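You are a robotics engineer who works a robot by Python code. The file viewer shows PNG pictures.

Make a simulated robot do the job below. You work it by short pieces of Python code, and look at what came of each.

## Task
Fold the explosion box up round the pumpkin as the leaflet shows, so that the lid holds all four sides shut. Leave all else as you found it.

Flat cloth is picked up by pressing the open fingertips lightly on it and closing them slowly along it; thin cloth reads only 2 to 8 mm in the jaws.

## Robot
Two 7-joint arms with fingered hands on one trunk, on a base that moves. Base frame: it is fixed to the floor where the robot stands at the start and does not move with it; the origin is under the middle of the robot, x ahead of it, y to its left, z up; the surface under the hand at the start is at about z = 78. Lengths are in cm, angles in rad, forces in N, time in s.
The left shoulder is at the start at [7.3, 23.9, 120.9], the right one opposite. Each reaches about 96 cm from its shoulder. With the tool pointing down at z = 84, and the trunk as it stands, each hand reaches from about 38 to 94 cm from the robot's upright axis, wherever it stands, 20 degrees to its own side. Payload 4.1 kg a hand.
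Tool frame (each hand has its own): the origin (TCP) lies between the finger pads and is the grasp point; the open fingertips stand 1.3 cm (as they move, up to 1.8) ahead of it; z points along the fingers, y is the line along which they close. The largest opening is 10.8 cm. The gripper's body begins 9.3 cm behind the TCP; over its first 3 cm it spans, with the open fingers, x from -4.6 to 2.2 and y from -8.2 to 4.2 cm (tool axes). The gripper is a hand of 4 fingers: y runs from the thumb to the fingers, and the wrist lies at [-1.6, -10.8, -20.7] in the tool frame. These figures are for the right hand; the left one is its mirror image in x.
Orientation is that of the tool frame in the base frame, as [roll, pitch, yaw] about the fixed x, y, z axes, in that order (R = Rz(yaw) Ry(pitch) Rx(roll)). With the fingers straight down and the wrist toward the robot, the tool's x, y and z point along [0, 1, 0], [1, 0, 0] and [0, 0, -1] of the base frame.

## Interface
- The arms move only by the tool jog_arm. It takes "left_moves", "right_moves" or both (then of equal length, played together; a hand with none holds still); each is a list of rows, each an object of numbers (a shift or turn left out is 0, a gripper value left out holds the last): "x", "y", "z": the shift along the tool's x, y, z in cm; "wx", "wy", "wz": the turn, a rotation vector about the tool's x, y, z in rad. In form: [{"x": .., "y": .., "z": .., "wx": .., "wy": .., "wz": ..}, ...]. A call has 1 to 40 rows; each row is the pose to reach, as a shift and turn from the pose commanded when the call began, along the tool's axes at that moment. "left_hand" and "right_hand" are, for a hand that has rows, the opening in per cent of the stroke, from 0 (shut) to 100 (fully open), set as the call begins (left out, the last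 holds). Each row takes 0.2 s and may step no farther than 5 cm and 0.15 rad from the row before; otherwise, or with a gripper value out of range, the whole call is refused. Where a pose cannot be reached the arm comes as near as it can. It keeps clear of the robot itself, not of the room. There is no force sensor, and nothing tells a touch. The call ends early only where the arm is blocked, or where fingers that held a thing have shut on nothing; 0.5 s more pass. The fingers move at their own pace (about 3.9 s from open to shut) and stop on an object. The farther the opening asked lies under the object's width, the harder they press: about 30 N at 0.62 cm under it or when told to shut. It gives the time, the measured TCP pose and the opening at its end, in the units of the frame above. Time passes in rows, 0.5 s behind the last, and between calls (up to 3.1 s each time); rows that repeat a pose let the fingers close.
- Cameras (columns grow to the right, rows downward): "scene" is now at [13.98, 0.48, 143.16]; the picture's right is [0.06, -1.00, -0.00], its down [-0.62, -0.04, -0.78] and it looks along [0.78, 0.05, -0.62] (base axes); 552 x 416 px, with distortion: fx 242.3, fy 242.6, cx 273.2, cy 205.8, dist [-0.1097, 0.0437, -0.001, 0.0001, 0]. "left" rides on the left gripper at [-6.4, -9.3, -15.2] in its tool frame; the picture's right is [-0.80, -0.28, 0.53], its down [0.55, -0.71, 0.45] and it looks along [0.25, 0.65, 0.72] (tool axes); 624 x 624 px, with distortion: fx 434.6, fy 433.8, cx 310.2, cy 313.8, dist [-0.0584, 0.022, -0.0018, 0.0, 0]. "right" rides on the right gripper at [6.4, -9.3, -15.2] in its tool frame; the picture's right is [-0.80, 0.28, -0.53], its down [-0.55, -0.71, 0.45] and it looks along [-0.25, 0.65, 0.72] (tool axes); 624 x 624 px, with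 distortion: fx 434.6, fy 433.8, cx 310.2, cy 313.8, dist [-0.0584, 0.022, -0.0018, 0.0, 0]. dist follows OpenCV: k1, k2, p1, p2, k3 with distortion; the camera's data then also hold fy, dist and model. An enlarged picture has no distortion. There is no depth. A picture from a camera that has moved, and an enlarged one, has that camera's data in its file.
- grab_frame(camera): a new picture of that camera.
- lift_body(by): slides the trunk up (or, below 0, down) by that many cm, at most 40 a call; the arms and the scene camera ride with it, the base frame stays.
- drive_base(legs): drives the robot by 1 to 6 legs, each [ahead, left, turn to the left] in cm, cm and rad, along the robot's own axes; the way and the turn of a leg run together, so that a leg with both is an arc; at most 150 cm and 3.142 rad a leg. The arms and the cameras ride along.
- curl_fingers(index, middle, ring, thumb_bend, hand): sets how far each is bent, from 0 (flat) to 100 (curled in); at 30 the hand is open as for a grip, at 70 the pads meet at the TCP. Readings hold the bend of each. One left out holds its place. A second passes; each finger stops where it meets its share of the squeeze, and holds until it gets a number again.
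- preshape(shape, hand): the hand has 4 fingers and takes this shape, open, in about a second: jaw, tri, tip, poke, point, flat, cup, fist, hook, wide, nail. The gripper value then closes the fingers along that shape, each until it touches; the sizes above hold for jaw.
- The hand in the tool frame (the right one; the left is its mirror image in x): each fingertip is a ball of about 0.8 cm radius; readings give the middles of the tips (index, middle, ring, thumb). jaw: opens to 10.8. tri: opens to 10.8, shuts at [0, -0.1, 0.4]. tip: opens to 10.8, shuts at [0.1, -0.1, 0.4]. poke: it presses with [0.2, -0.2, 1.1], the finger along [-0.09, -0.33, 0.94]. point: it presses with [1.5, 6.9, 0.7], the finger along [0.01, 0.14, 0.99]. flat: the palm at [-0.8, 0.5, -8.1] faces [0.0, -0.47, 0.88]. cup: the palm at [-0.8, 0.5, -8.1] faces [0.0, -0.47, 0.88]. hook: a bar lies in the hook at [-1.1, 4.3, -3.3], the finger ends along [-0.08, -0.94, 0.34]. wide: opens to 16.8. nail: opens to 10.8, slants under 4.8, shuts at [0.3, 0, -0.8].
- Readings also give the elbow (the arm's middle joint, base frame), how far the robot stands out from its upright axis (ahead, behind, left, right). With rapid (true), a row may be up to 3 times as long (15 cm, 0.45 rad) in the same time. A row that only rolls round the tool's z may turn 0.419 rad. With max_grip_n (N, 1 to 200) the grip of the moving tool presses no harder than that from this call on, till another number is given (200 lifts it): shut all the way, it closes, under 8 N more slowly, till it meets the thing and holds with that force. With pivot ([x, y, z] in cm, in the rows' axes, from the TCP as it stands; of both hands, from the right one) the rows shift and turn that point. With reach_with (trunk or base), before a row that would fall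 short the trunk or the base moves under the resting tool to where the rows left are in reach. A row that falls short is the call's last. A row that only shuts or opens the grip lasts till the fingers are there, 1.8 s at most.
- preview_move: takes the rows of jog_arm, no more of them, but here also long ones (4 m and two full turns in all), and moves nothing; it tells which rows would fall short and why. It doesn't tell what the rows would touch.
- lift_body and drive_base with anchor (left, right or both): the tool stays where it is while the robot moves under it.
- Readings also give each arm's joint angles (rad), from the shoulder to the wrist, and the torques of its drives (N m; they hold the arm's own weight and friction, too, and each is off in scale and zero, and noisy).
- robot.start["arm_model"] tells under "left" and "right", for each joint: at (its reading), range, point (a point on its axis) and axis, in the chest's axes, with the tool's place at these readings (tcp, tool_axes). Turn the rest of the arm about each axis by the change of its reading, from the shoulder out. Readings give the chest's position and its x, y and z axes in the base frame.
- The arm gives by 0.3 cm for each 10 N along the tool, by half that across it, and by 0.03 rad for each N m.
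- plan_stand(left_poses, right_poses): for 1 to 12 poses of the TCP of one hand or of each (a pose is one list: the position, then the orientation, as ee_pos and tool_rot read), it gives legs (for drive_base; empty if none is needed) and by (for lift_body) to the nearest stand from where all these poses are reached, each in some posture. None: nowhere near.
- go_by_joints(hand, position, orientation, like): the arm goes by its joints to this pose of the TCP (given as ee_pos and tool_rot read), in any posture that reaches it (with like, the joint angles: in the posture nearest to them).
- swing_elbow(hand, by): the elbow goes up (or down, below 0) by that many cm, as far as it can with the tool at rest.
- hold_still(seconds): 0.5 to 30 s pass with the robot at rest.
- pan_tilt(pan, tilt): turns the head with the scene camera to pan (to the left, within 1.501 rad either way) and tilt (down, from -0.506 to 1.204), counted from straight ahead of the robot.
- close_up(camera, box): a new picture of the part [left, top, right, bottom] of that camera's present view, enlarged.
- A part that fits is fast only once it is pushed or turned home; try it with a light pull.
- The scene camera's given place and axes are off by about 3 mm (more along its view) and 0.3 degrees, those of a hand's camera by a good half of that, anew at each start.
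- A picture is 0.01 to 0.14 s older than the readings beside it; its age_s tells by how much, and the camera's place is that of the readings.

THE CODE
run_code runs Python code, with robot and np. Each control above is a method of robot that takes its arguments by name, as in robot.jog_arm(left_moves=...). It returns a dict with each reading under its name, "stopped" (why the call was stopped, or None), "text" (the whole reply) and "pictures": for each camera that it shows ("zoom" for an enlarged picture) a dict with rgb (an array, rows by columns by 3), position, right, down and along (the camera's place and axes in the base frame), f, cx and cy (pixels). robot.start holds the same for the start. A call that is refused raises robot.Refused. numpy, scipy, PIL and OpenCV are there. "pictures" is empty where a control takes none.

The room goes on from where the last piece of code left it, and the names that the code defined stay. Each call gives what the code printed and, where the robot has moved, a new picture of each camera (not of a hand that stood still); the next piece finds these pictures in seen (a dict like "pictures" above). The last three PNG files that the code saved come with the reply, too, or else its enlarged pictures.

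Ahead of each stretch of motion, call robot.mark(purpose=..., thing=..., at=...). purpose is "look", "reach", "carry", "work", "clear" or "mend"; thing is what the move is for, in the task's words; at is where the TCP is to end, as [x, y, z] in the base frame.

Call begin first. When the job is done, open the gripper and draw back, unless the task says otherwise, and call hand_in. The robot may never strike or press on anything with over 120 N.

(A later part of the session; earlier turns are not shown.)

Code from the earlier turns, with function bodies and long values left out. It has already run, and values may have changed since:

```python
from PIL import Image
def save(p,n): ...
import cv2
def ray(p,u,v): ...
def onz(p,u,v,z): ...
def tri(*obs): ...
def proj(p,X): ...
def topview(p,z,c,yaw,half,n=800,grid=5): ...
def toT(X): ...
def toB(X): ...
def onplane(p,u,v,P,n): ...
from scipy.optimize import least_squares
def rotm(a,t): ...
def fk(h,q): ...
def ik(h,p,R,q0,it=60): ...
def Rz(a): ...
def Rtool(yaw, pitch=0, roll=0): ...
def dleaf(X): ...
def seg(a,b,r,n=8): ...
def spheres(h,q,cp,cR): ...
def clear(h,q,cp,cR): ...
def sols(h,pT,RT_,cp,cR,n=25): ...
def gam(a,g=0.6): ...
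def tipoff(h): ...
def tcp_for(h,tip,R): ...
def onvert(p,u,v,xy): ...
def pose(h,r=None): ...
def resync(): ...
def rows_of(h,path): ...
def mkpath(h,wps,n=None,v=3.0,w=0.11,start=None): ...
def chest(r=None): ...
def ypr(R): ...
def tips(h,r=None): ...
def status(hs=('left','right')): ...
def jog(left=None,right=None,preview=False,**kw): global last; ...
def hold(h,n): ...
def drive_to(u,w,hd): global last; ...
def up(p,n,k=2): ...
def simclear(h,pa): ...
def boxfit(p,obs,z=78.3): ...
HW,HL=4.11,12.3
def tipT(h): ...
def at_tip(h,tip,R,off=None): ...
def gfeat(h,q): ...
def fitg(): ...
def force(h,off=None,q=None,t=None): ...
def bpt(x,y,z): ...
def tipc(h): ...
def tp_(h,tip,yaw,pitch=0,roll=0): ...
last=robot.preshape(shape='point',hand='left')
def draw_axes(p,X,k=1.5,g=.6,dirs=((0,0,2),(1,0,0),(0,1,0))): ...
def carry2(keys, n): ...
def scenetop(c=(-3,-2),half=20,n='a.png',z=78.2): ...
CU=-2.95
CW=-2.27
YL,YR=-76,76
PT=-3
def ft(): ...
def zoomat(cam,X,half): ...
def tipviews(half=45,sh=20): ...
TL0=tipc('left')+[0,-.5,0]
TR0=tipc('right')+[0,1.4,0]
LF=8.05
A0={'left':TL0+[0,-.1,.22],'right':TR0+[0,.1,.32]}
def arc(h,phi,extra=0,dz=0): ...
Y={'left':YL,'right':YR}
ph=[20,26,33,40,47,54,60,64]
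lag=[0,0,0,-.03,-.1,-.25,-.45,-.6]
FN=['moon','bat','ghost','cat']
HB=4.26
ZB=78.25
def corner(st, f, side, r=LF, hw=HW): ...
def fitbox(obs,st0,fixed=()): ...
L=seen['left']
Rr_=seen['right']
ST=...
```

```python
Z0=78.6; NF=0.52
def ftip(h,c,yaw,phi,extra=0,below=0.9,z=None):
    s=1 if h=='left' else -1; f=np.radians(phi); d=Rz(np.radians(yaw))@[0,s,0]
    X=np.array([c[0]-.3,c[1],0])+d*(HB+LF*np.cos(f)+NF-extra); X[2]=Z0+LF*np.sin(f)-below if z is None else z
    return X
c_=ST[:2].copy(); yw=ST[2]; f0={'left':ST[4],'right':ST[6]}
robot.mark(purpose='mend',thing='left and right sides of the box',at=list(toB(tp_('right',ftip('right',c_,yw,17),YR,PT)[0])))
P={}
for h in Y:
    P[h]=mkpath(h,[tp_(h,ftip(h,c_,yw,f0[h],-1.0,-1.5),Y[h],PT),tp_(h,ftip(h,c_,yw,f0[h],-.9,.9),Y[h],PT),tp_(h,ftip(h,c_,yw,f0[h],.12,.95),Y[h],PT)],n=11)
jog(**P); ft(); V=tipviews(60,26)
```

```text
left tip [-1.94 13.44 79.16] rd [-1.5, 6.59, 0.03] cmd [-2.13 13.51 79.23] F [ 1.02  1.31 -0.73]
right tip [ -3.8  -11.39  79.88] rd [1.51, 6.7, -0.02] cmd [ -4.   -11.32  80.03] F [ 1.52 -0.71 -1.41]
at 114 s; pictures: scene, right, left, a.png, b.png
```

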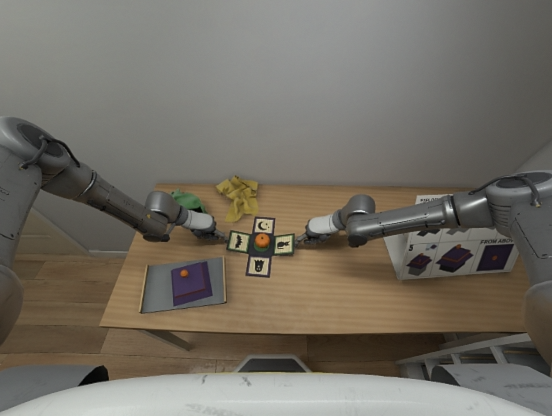

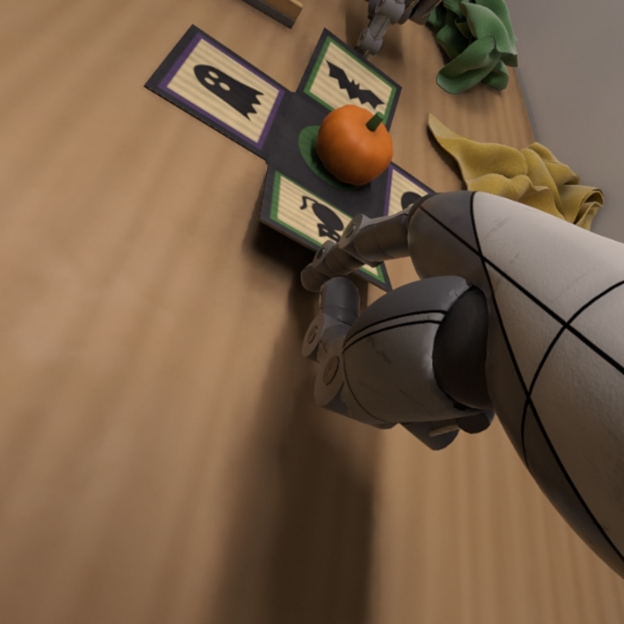

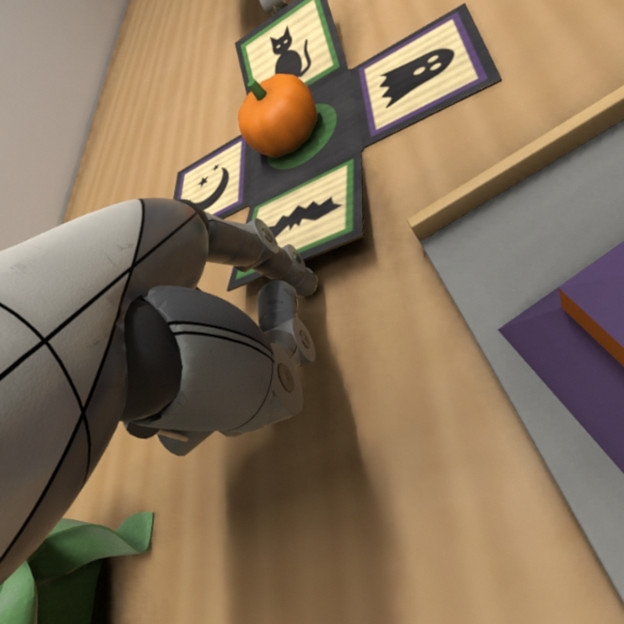

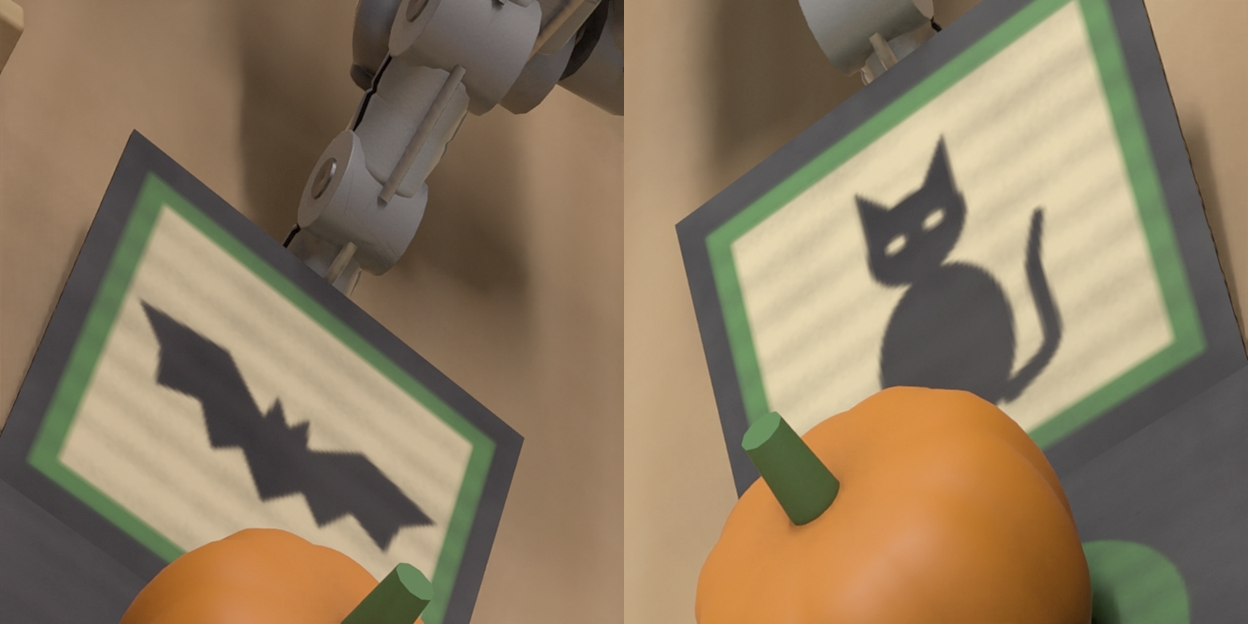

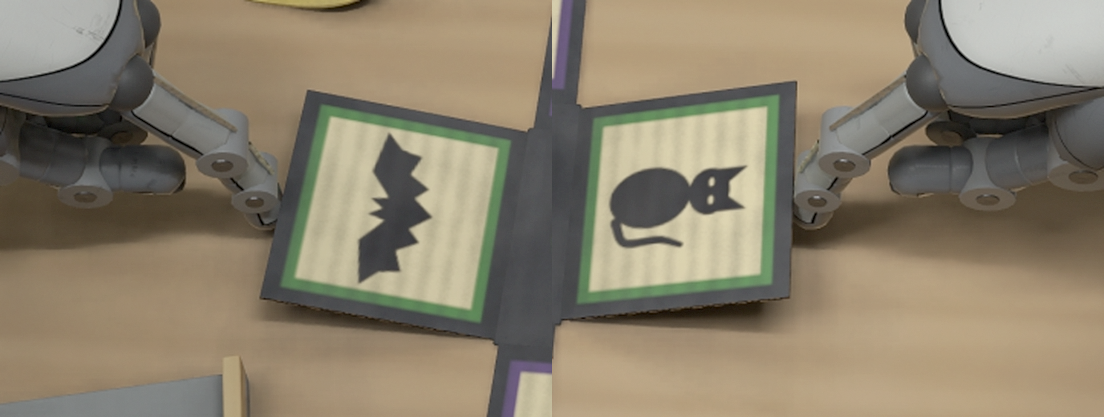

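```python
robot.mark(purpose='work',thing='left and right sides of the box',at=list(toB(tp_('right',[CU,CW-2,85],YR,PT)[0])))
c1=c_+[-.8,-3.3]; n=14; P={h:[] for h in Y}
for k in range(n+1):
    t=k/n; s=np.clip((t-.15)/.85,0,1); s=3*s*s-2*s**3
    for h in Y:
        f=f0[h]+(60-f0[h])*t
        P[h].append(tp_(h,ftip(h,c_+(c1-c_)*s,yw,f,.27,.95),Y[h],PT))
jog(**P); ft(); V=tipviews(60,26)
```

```text
left tip [-2.97  6.21 84.57] rd [-1.53, 6.83, 0.03] cmd [-3.23  6.2  84.62] F [-0.49  0.12 -0.13]
right tip [ -4.3  -10.86  84.53] rd [1.51, 6.7, -0.02] cmd [ -4.51 -10.82  84.62] F [ 0.76 -0.02 -0.25]
at 117 s; pictures: scene, right, left, a.png, b.png
```

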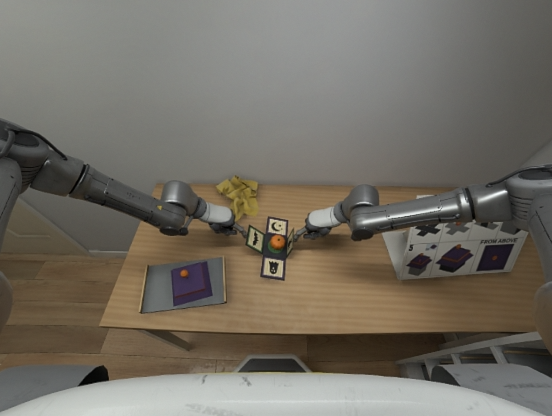

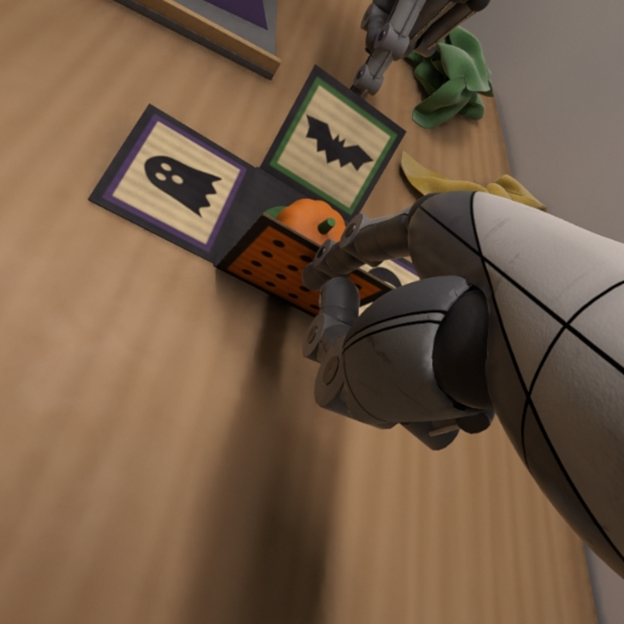

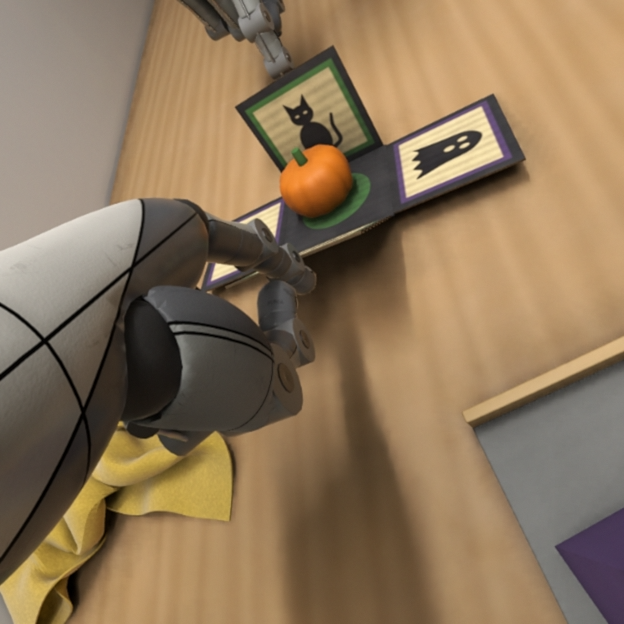

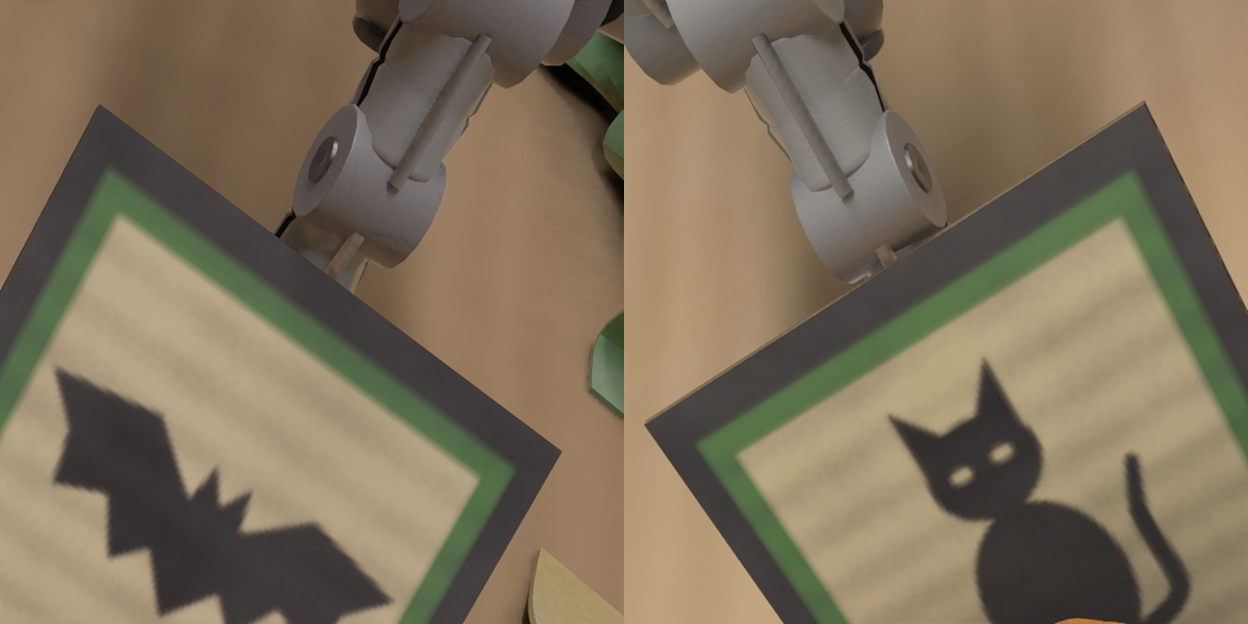

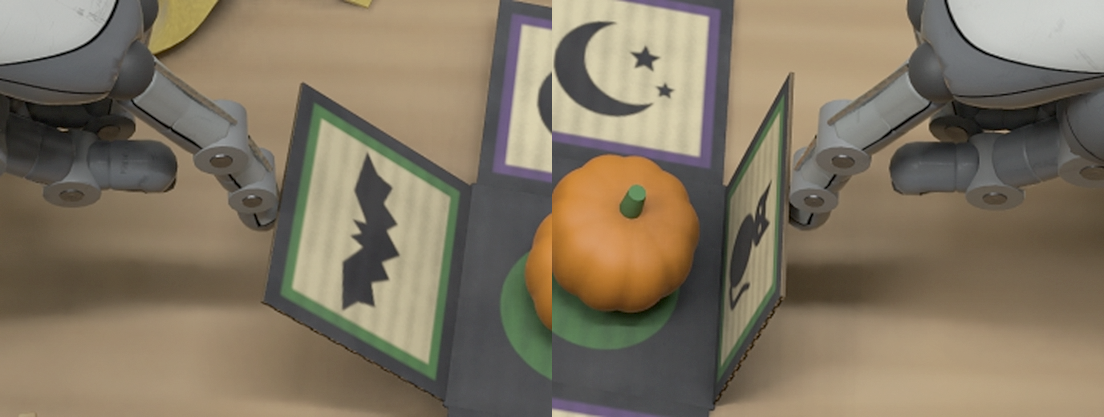

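```python
L=seen['left'];Rr_=seen['right']
for n,a,b in [('ghost L',(526,159),(150,103)),('ghost R',(493,94),(87,199)),('cat top near',(333,45),(263,213)),('cat hinge near',(385,145),(215,265)),('bat hinge near',(396,213),(260,168)),('stem',(296,152),(331,221))]:
    X,e_=tri((L,*a),(Rr_,*b)); print(n,toT(X),e_)
```

```text
ghost L [-15.76   0.99  79.65] [0.06, 0.06]
ghost R [-16.45  -7.2   78.11] [0.12, 0.12]
cat top near [-8.43 -9.74 85.93] [0.1, 0.1]
cat hinge near [-8.37 -7.93 78.12] [0.08, 0.08]
bat hinge near [-7.73  0.38 79.68] [0.1, 0.1]
stem [-3.37 -5.23 83.42] [0.07, 0.07]
at 117 s; pictures: none, as the robot has not moved
```

```python
def otip(h,c,yaw,off,z):
    s=1 if h=='left' else -1; X=np.array([c[0]-.25,c[1],z])+Rz(np.radians(yaw))@[0,s*off,0]; return tp_(h,X,Y[h],PT)
c2=np.array([-3.75,-4.0])
P={'left':mkpath('left',[otip('left',c2,yw,o,z) for o,z in [(9.7,83.3),(7.5,83.9),(4.9,84.2)]],n=12),
   'right':mkpath('right',[otip('right',c2,yw,o,z) for o,z in [(6.6,84.1),(5.7,84.1),(4.9,84.2)]],n=12)}
jog(**P); ft(); zs=zoomat('scene',[*c2,82],45); up(zs,'a.png',1.7)
```

```text
left tip [-3.46  0.72 84.05] rd [-1.45, 6.79, -0.13] cmd [-3.63  0.89 84.2 ] F [-0.42 -0.56 -0.68]
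right tip [-4.19 -8.86 84.12] rd [1.49, 6.7, -0.05] cmd [-4.37 -8.89 84.2 ] F [ 1.29  0.83 -1.53]
at 120 s; pictures: scene, right, left, a.png
```

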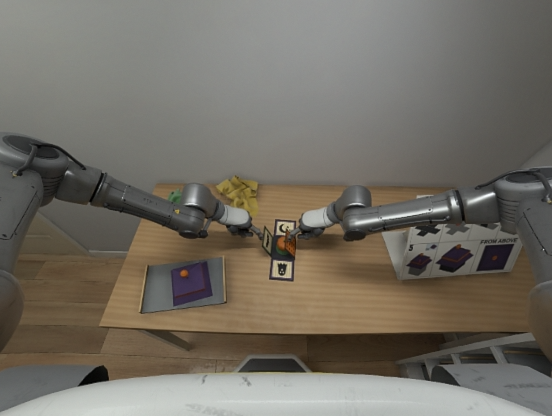

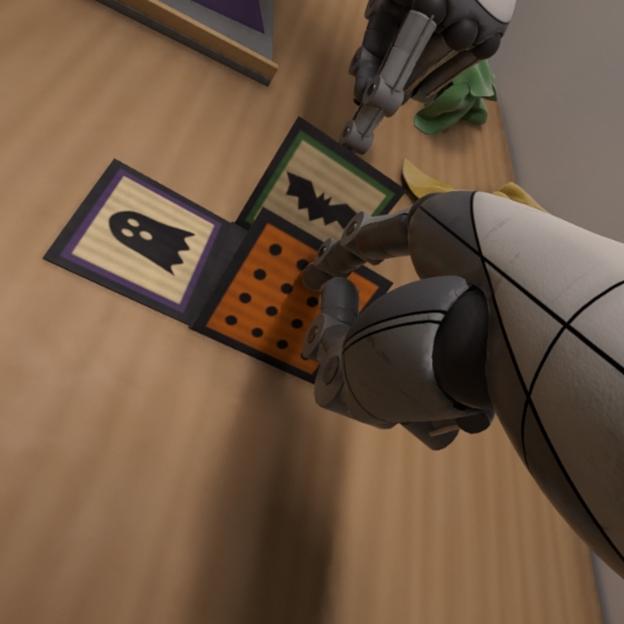

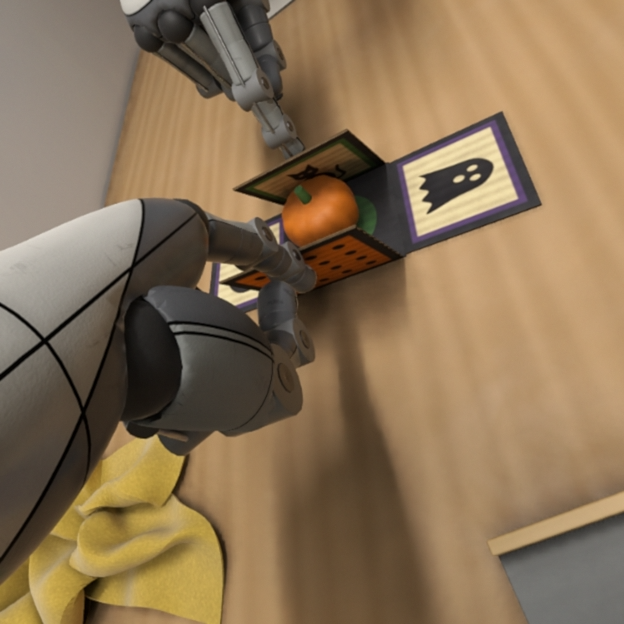

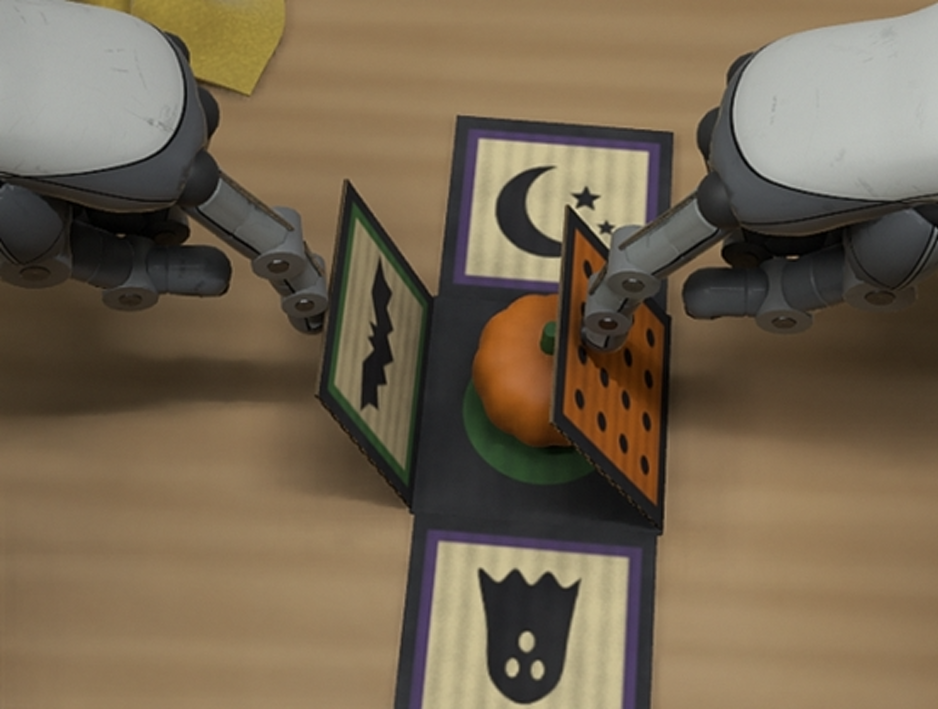

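```python
L=seen['left'];Rr_=seen['right']
ST=fitbox([(L,'ghost',-1,LF,(543,205)),(L,'ghost',1,LF,(502,111)),(L,'cat',-1,LF,(347,130)),(L,'cat',1,LF,(233,189)),(L,'bat',1,LF,(356,226)),(L,'bat',1,0,(404,256)),(L,'cat',-1,0,(387,163)),
(Rr_,'bat',1,LF,(300,116)),(Rr_,'bat',-1,LF,(407,188)),(Rr_,'ghost',-1,LF,(114,158)),(Rr_,'ghost',1,LF,(42,257)),(Rr_,'cat',-1,LF,(263,209)),(Rr_,'cat',1,LF,(393,283)),(Rr_,'cat',-1,0,(189,326))],[-4,-7,-4,0,68,0,118],('moon',))
print(toT(tri((L,297,189),(zs,548/1.7,328/1.7))[0]))
```

```text
box [-3.96 -7.13 -4.93] {'moon': 0.0, 'bat': 67.8, 'ghost': 0.2, 'cat': 119.7} bias [ 0.11  0.08 -0.08 -0.11 -0.08 -0.1 ] cost 11.0
[-3.59 -6.64 83.42]
at 120 s; pictures: none, as the robot has not moved
```

```python
c2=ST[:2].copy(); yw=ST[2]
jog(right=mkpath('right',[otip('right',c2,yw,o,z) for o,z in [(4.6,83.2),(5.2,81.7)]],n=7)); ft(); zs=zoomat('scene',[*c2,82],45); up(zs,'a.png',1.7)
L=robot.grab_frame(camera='left')['pictures']['left']; save(L,'b.png')
```

```text
left tip [-3.46  0.74 84.06] rd [-1.42, 6.81, 0.03] cmd [-3.63  0.89 84.2 ] F [-0.59 -0.09 -0.12]
right tip [ -4.63 -12.29  81.5 ] rd [1.48, 6.73, 0.0] cmd [ -4.66 -12.31  81.7 ] F [ 0.67 -0.09 -0.48]
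at 122 s; pictures: scene, right, left, a.png, b.png
```

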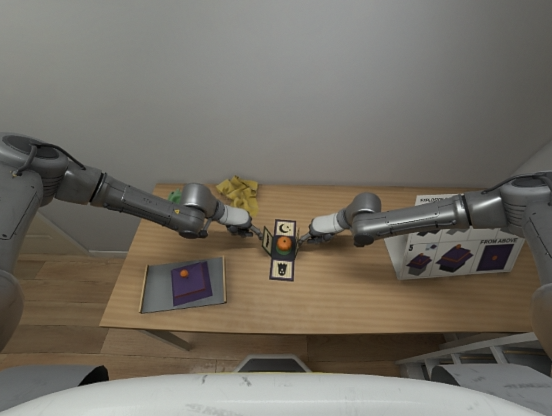

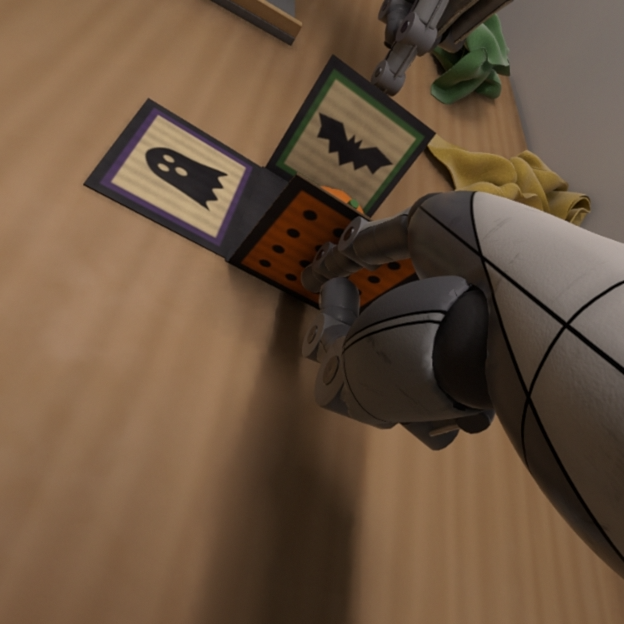

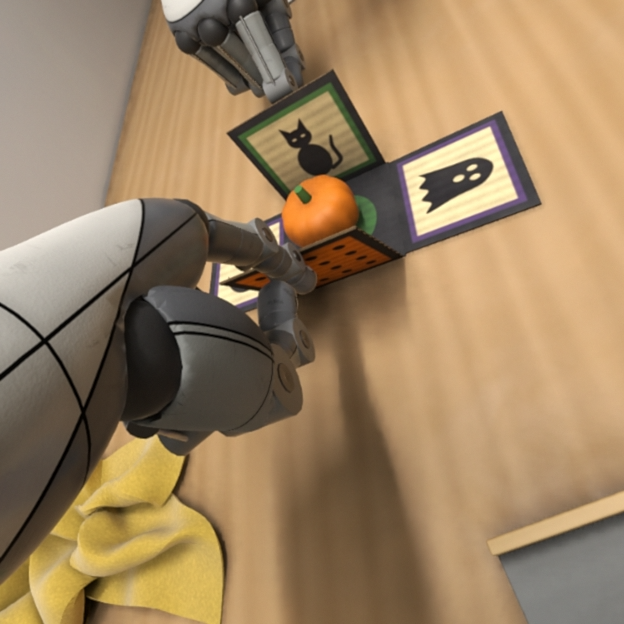

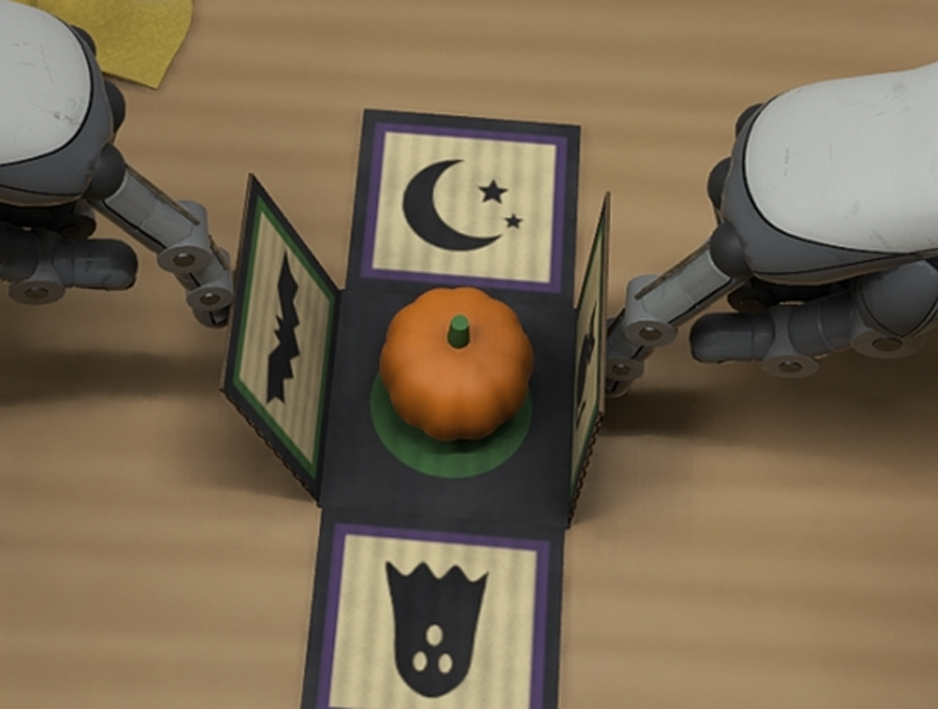

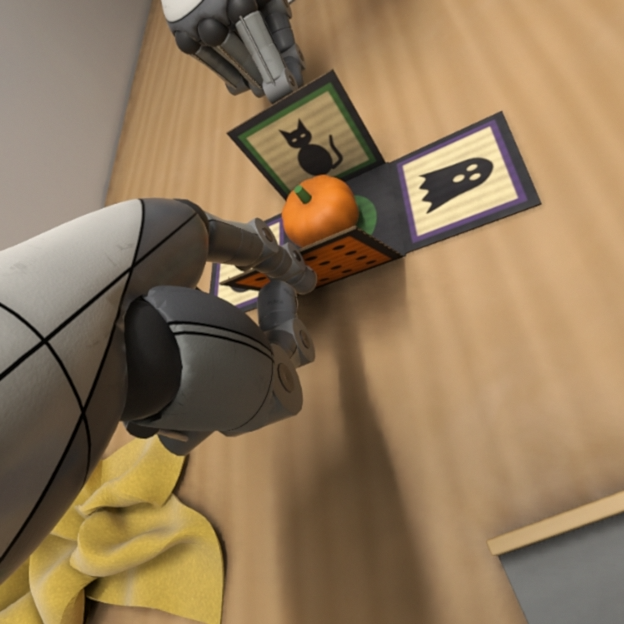

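```python
Rr_=seen['right']
ST=fitbox([(L,'ghost',-1,LF,(543,205)),(L,'ghost',1,LF,(502,111)),(L,'cat',-1,LF,(333,69)),(L,'cat',1,LF,(226,133)),(L,'bat',1,LF,(356,226)),(L,'bat',1,0,(404,256)),(L,'cat',-1,0,(387,163)),
(Rr_,'bat',1,LF,(333,55)),(Rr_,'bat',-1,LF,(437,132)),(Rr_,'ghost',-1,LF,(149,98)),(Rr_,'ghost',1,LF,(83,184)),(Rr_,'cat',-1,LF,(298,175)),(Rr_,'cat',-1,0,(226,261))],ST,('moon',))
z8=robot.close_up(camera='right', box=[270,215,380,325])['pictures']['zoom']; z9=zoomat('scene',tips('right')[0],18)
Image.fromarray(gam(np.hstack([z8['rgb'],cv2.resize(z9['rgb'],(826,624))]))).save('a.png')
```

```text
box [-3.98 -7.06 -4.74] {'moon': 0.0, 'bat': 68.0, 'ghost': 0.2, 'cat': 86.3} bias [ 0.13  0.09 -0.05 -0.13 -0.09  0.01] cost 7.3
at 122 s; pictures: a.png
```

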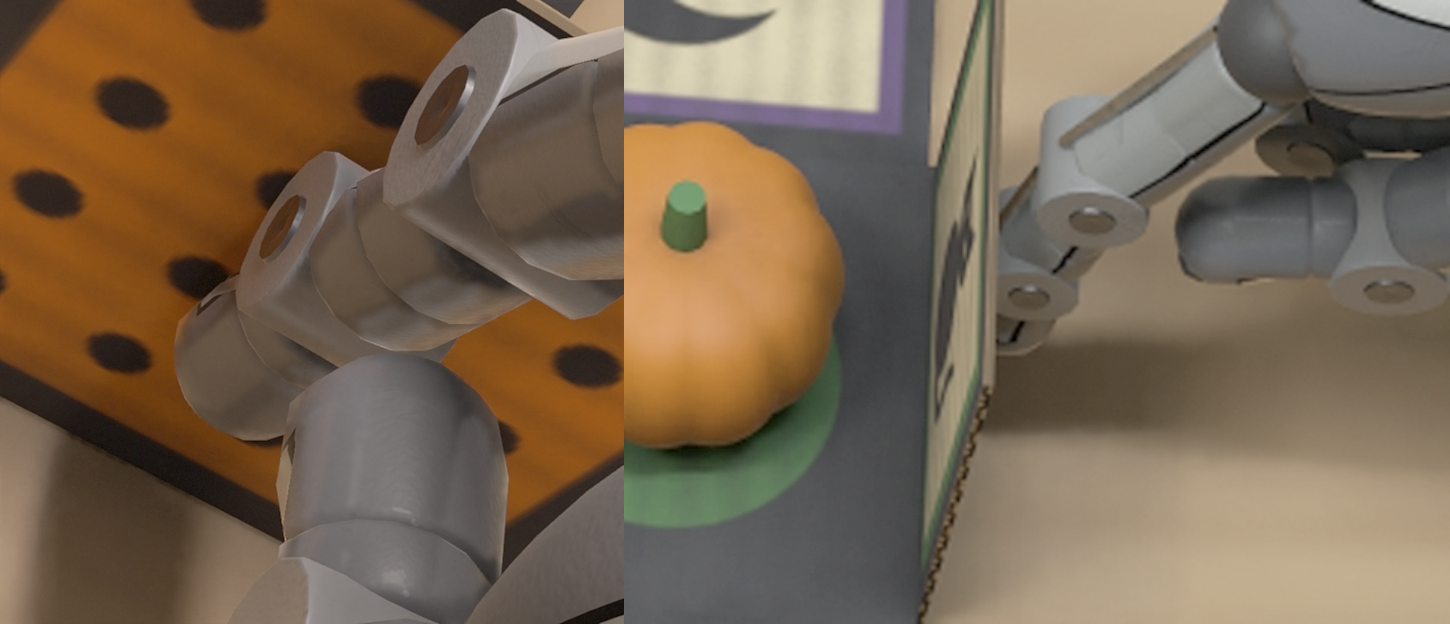

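```python
def over(d,r=6.4):
    d=np.radians(d); return HB-r*np.sin(d)+.15*np.cos(d)+NF, Z0+r*np.cos(d)+.15*np.sin(d)+.1
wp=[otip('left',c2,yw,6.4,84.6)]+[otip('left',c2,yw,*over(d)) for d in (0,12,24,36)]
jog(left=mkpath('left',wp,n=14)); ft(); zs=zoomat('scene',[*c2,82],45); up(zs,'a.png',1.7)
Rr_=robot.grab_frame(camera='right')['pictures']['right']; save(Rr_,'b.png')
```

```text
left tip [-3.89 -6.06 83.93] rd [-1.42, 6.81, 0.03] cmd [-4.12 -5.99 83.97] F [-0.5   0.51  0.3 ]
right tip [ -4.6  -12.3   81.51] rd [1.53, 6.74, 0.11] cmd [ -4.66 -12.31  81.7 ] F [ 0.93 -0.39 -0.21]
at 125 s; pictures: scene, left, a.png, b.png
```

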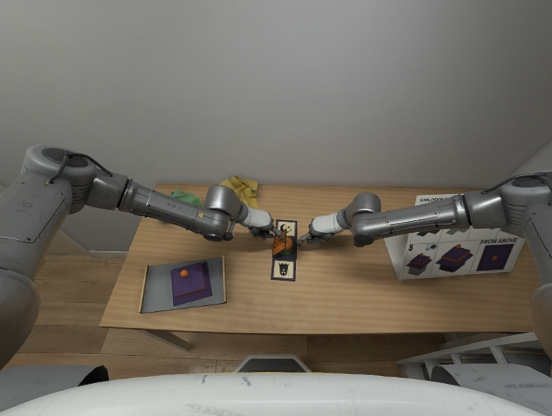

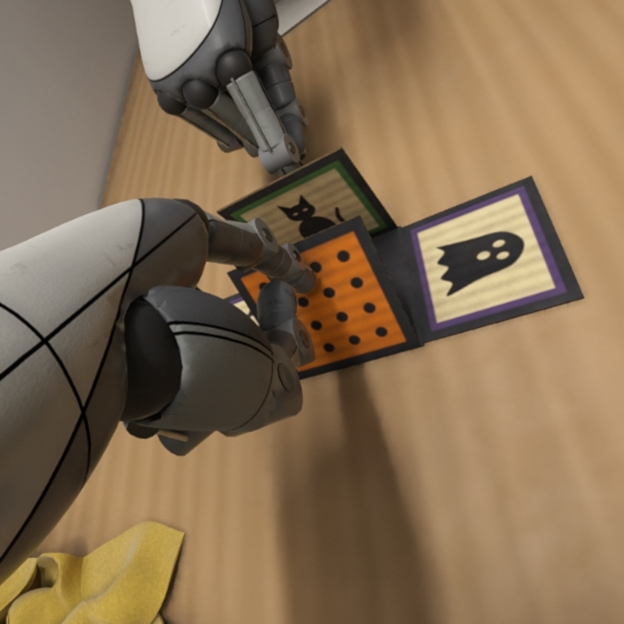

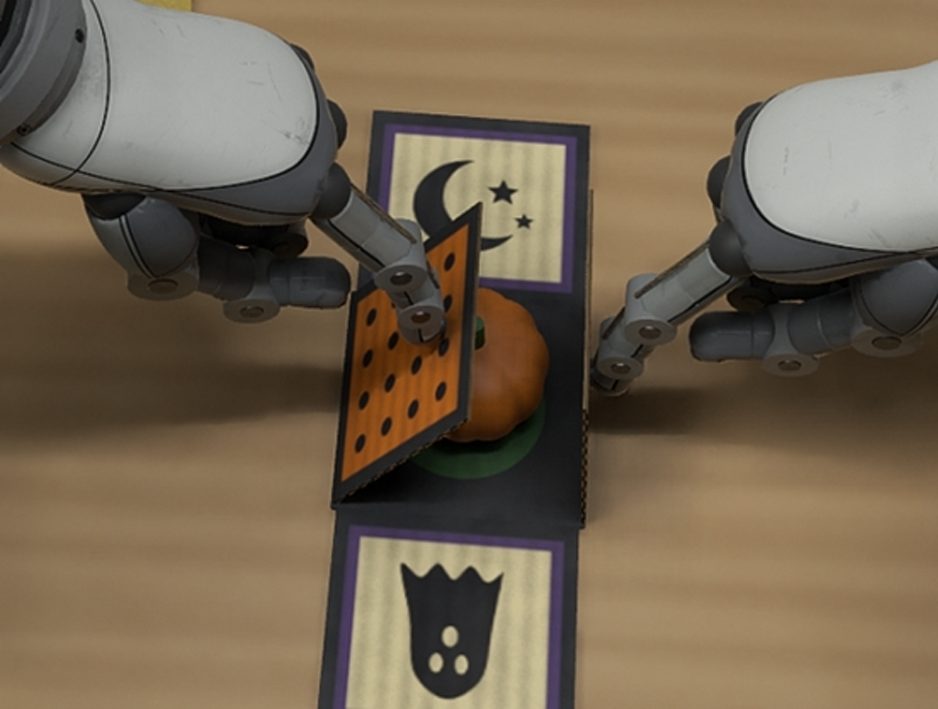

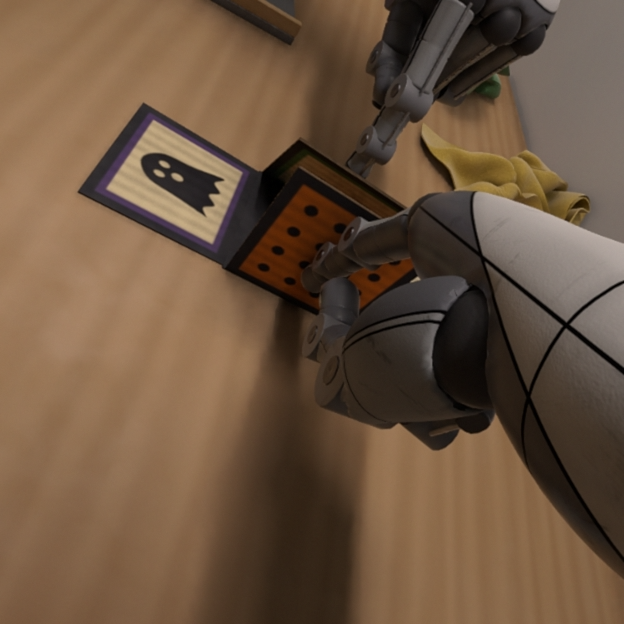

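```python
L=seen['left']
ST=fitbox([(L,'ghost',-1,LF,(585,297)),(L,'ghost',1,LF,(531,175)),(L,'cat',-1,LF,(343,148)),(L,'cat',1,LF,(217,212)),(L,'bat',1,LF,(360,216)),(L,'bat',-1,LF,(226,273)),(L,'bat',1,0,(423,345)),(L,'cat',-1,0,(399,227)),
(Rr_,'bat',1,LF,(301,138)),(Rr_,'ghost',-1,LF,(144,102)),(Rr_,'ghost',1,LF,(78,190)),(Rr_,'cat',-1,LF,(299,167)),(Rr_,'cat',-1,0,(222,267))],ST,('moon',))
c2=ST[:2].copy()
jog(left=mkpath('left',[otip('left',c2,yw,*over(41))],n=3)); ft()
zs=zoomat('scene',[*c2,82],45); La=last['pictures'].get('left') or robot.grab_frame(camera='left')['pictures']['left']; save(La,'b.png')
jog(left=mkpath('left',[otip('left',c2,yw,o,z) for o,z in [(3.5,83.9),(5.6,82.8),(6.2,81.6)]],n=8)); zs2=zoomat('scene',[*c2,82],45)
Image.fromarray(np.hstack([zs['rgb'],zs2['rgb']])).save('a.png')
```

```text
box [-3.98 -7.55 -4.43] {'moon': 0.0, 'bat': 122.0, 'ghost': 1.1, 'cat': 94.3} bias [ 0.18  0.05 -0.15 -0.18 -0.05 -0.1 ] cost 7.5
left tip [-4.17 -6.91 83.5 ] rd [-1.52, 6.68, 0.0] cmd [-4.18 -6.86 83.63] F [-2.03  2.09  2.17]
right tip [ -4.59 -12.3   81.49] rd [1.46, 6.69, 0.02] cmd [ -4.66 -12.31  81.7 ] F [ 1.55  0.08 -1.21]
at 128 s; pictures: scene, left, b.png, a.png
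```

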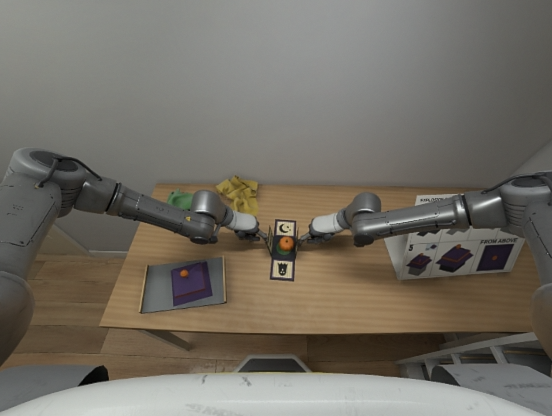

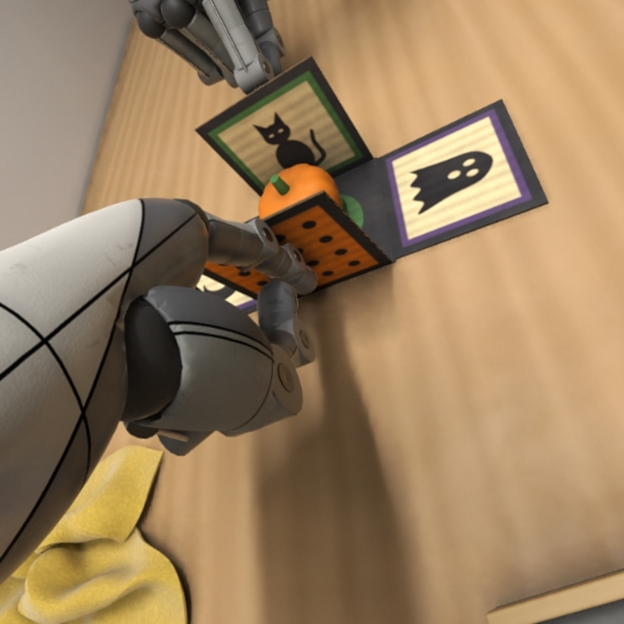

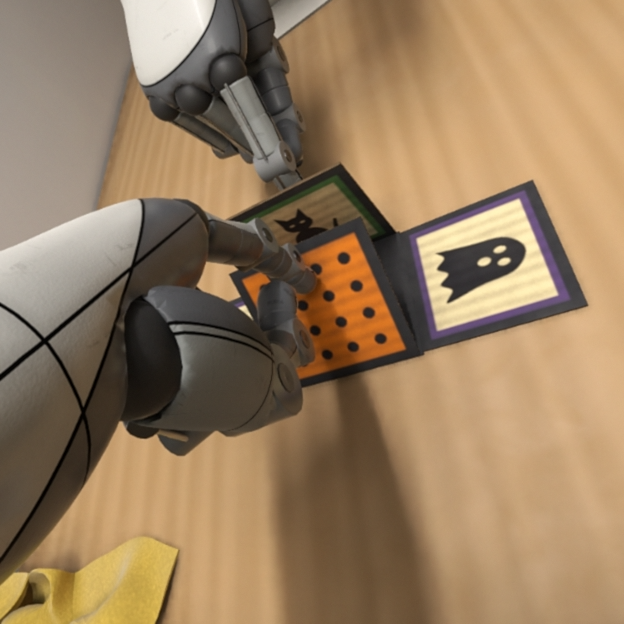

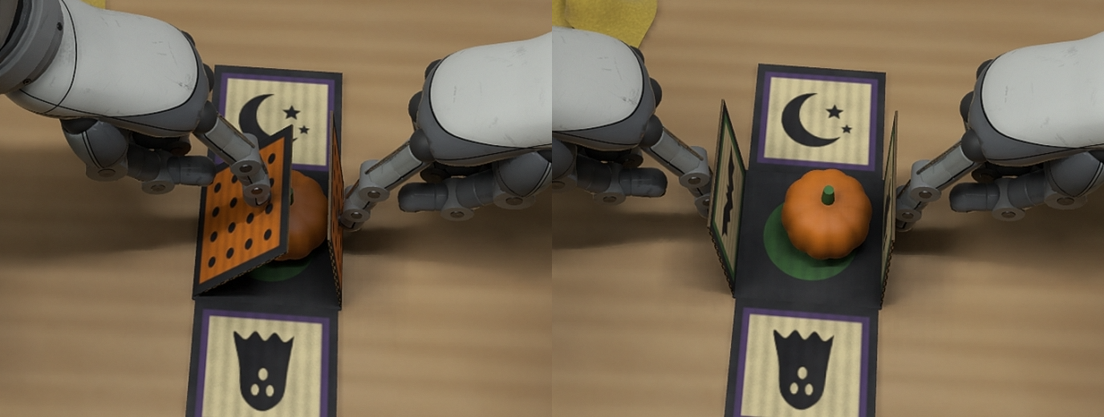

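```python
fitbox([(La,'ghost',-1,LF,(589,305)),(La,'ghost',1,LF,(533,180)),(La,'cat',-1,LF,(341,163)),(La,'bat',1,LF,(360,217)),(La,'bat',-1,LF,(229,274)),(La,'bat',1,0,(423,354)),(La,'cat',-1,0,(398,234))],ST,('moon','ghost'))
L=seen['left']; Rr_=robot.grab_frame(camera='right')['pictures']['right']; save(Rr_,'b.png')
ST=fitbox([(L,'ghost',-1,LF,(550,202)),(L,'ghost',1,LF,(502,98)),(L,'cat',-1,LF,(312,55)),(L,'cat',1,LF,(194,130)),(L,'bat',1,LF,(324,191)),(L,'bat',1,0,(394,262)),(L,'cat',-1,0,(376,158)),
 (zs2,'bat',1,LF,(708-552,221)),(zs2,'bat',-1,LF,(723-552,99)),(zs2,'bat',1,0,(735-552,298)),(zs2,'moon',1,LF,(759-552,64)),(zs2,'moon',-1,LF,(886-552,72)),(zs2,'cat',1,LF,(897-552,111))],ST,('moon','ghost'))
z8=robot.close_up(camera='left', box=[220,180,350,310])['pictures']['zoom']; z9=zoomat('scene',tips('left')[0],20)
Image.fromarray(gam(np.hstack([z8['rgb'],cv2.resize(z9['rgb'],(826,624))]))).save('a.png')
```

```text
box [-3.91 -7.64 -4.07] {'moon': -0.0, 'bat': 129.3, 'ghost': 1.0, 'cat': 98.9} bias [ 0.   -0.   -0.03] cost 2.4
box [-3.89 -6.96 -4.47] {'moon': -0.4, 'bat': 80.4, 'ghost': 0.9, 'cat': 89.7} bias [-0.01 -0.1  -0.03  0.01  0.1  -0.14] cost 16.3
at 128 s; pictures: b.png, a.png
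```

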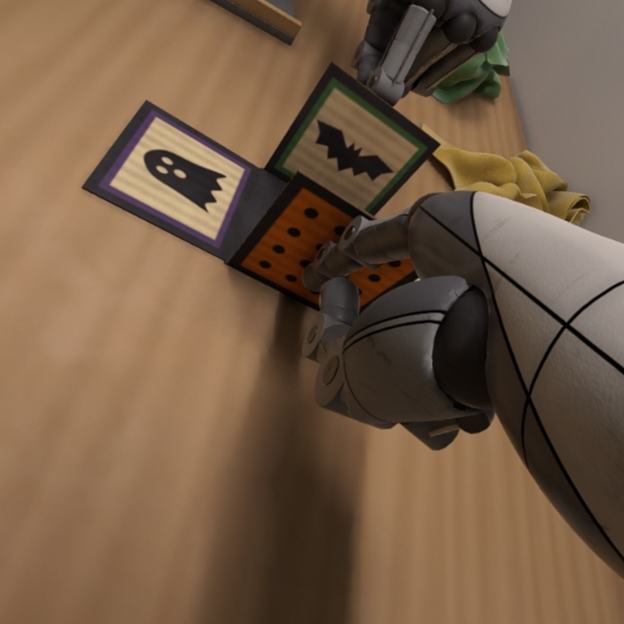

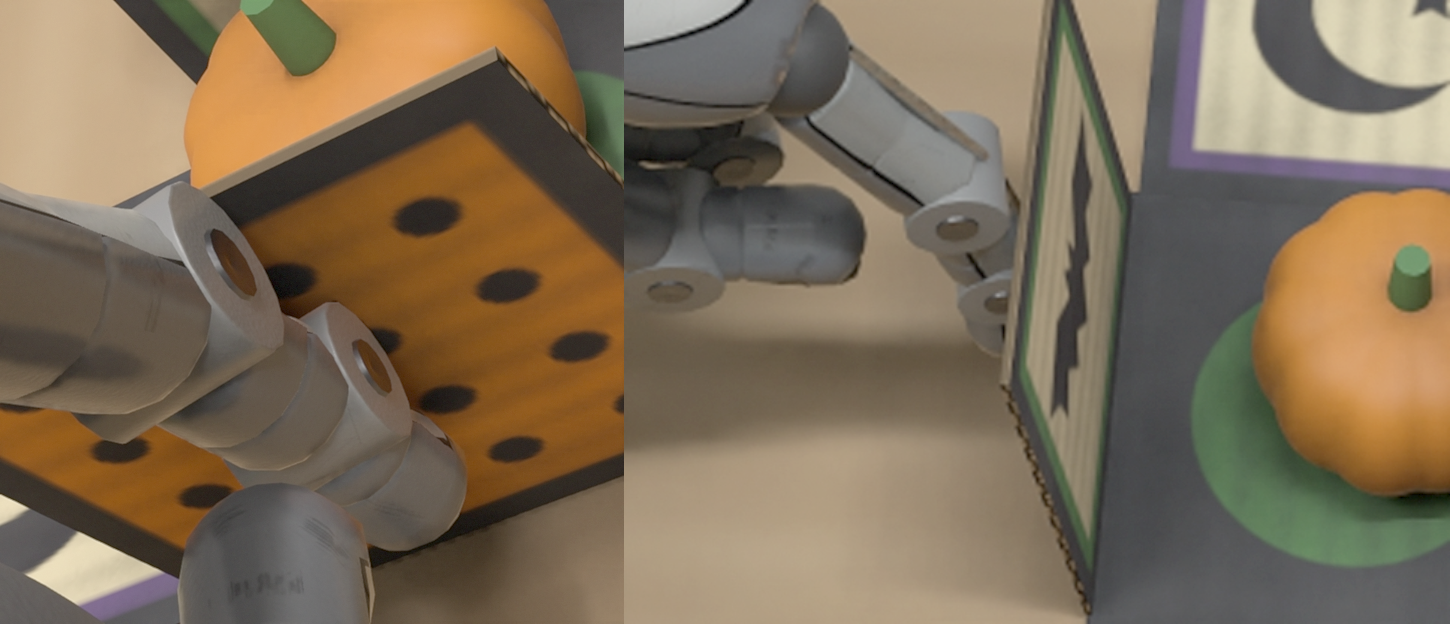

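```python
c2=ST[:2].copy()
robot.mark(purpose='clear',thing='left and right sides of the box',at=list(toB(otip('right',c2,yw,9.5,83)[0])))
jog(**{h:mkpath(h,[otip(h,c2,yw,9.5,83.2)],n=6) for h in Y}); zs=zoomat('scene',[*c2,82],45); up(zs,'a.png',1.7); status(['right'])
```

```text
t 130.0 stopped None chest [-58.42  -3.31 135.32] head 0.5
right p [ -4.86 -23.35  83.46] err [ 0.29  0.02 -0.1 ] ypr [75.93 -3.01 -0.11] w 0.0 point [28.0, 99.0, 100.0, 99.0] 
   q [ 1.09  1.   -1.85  1.82  1.25 -0.26 -0.19] elbow [-22.04 -52.55 128.3 ] clr leaf 5.7 wall 27.0 
   tips [[1.43, 6.76, 0.04], [-1.15, -0.71, -6.04], [-2.66, -1.06, -6.8], [1.02, 3.5, -2.98]] tq [18.51, 9.16, 6.59, 1.38, -0.58, 0.44, 0.11]
at 130 s; pictures: scene, right, left, a.png
```

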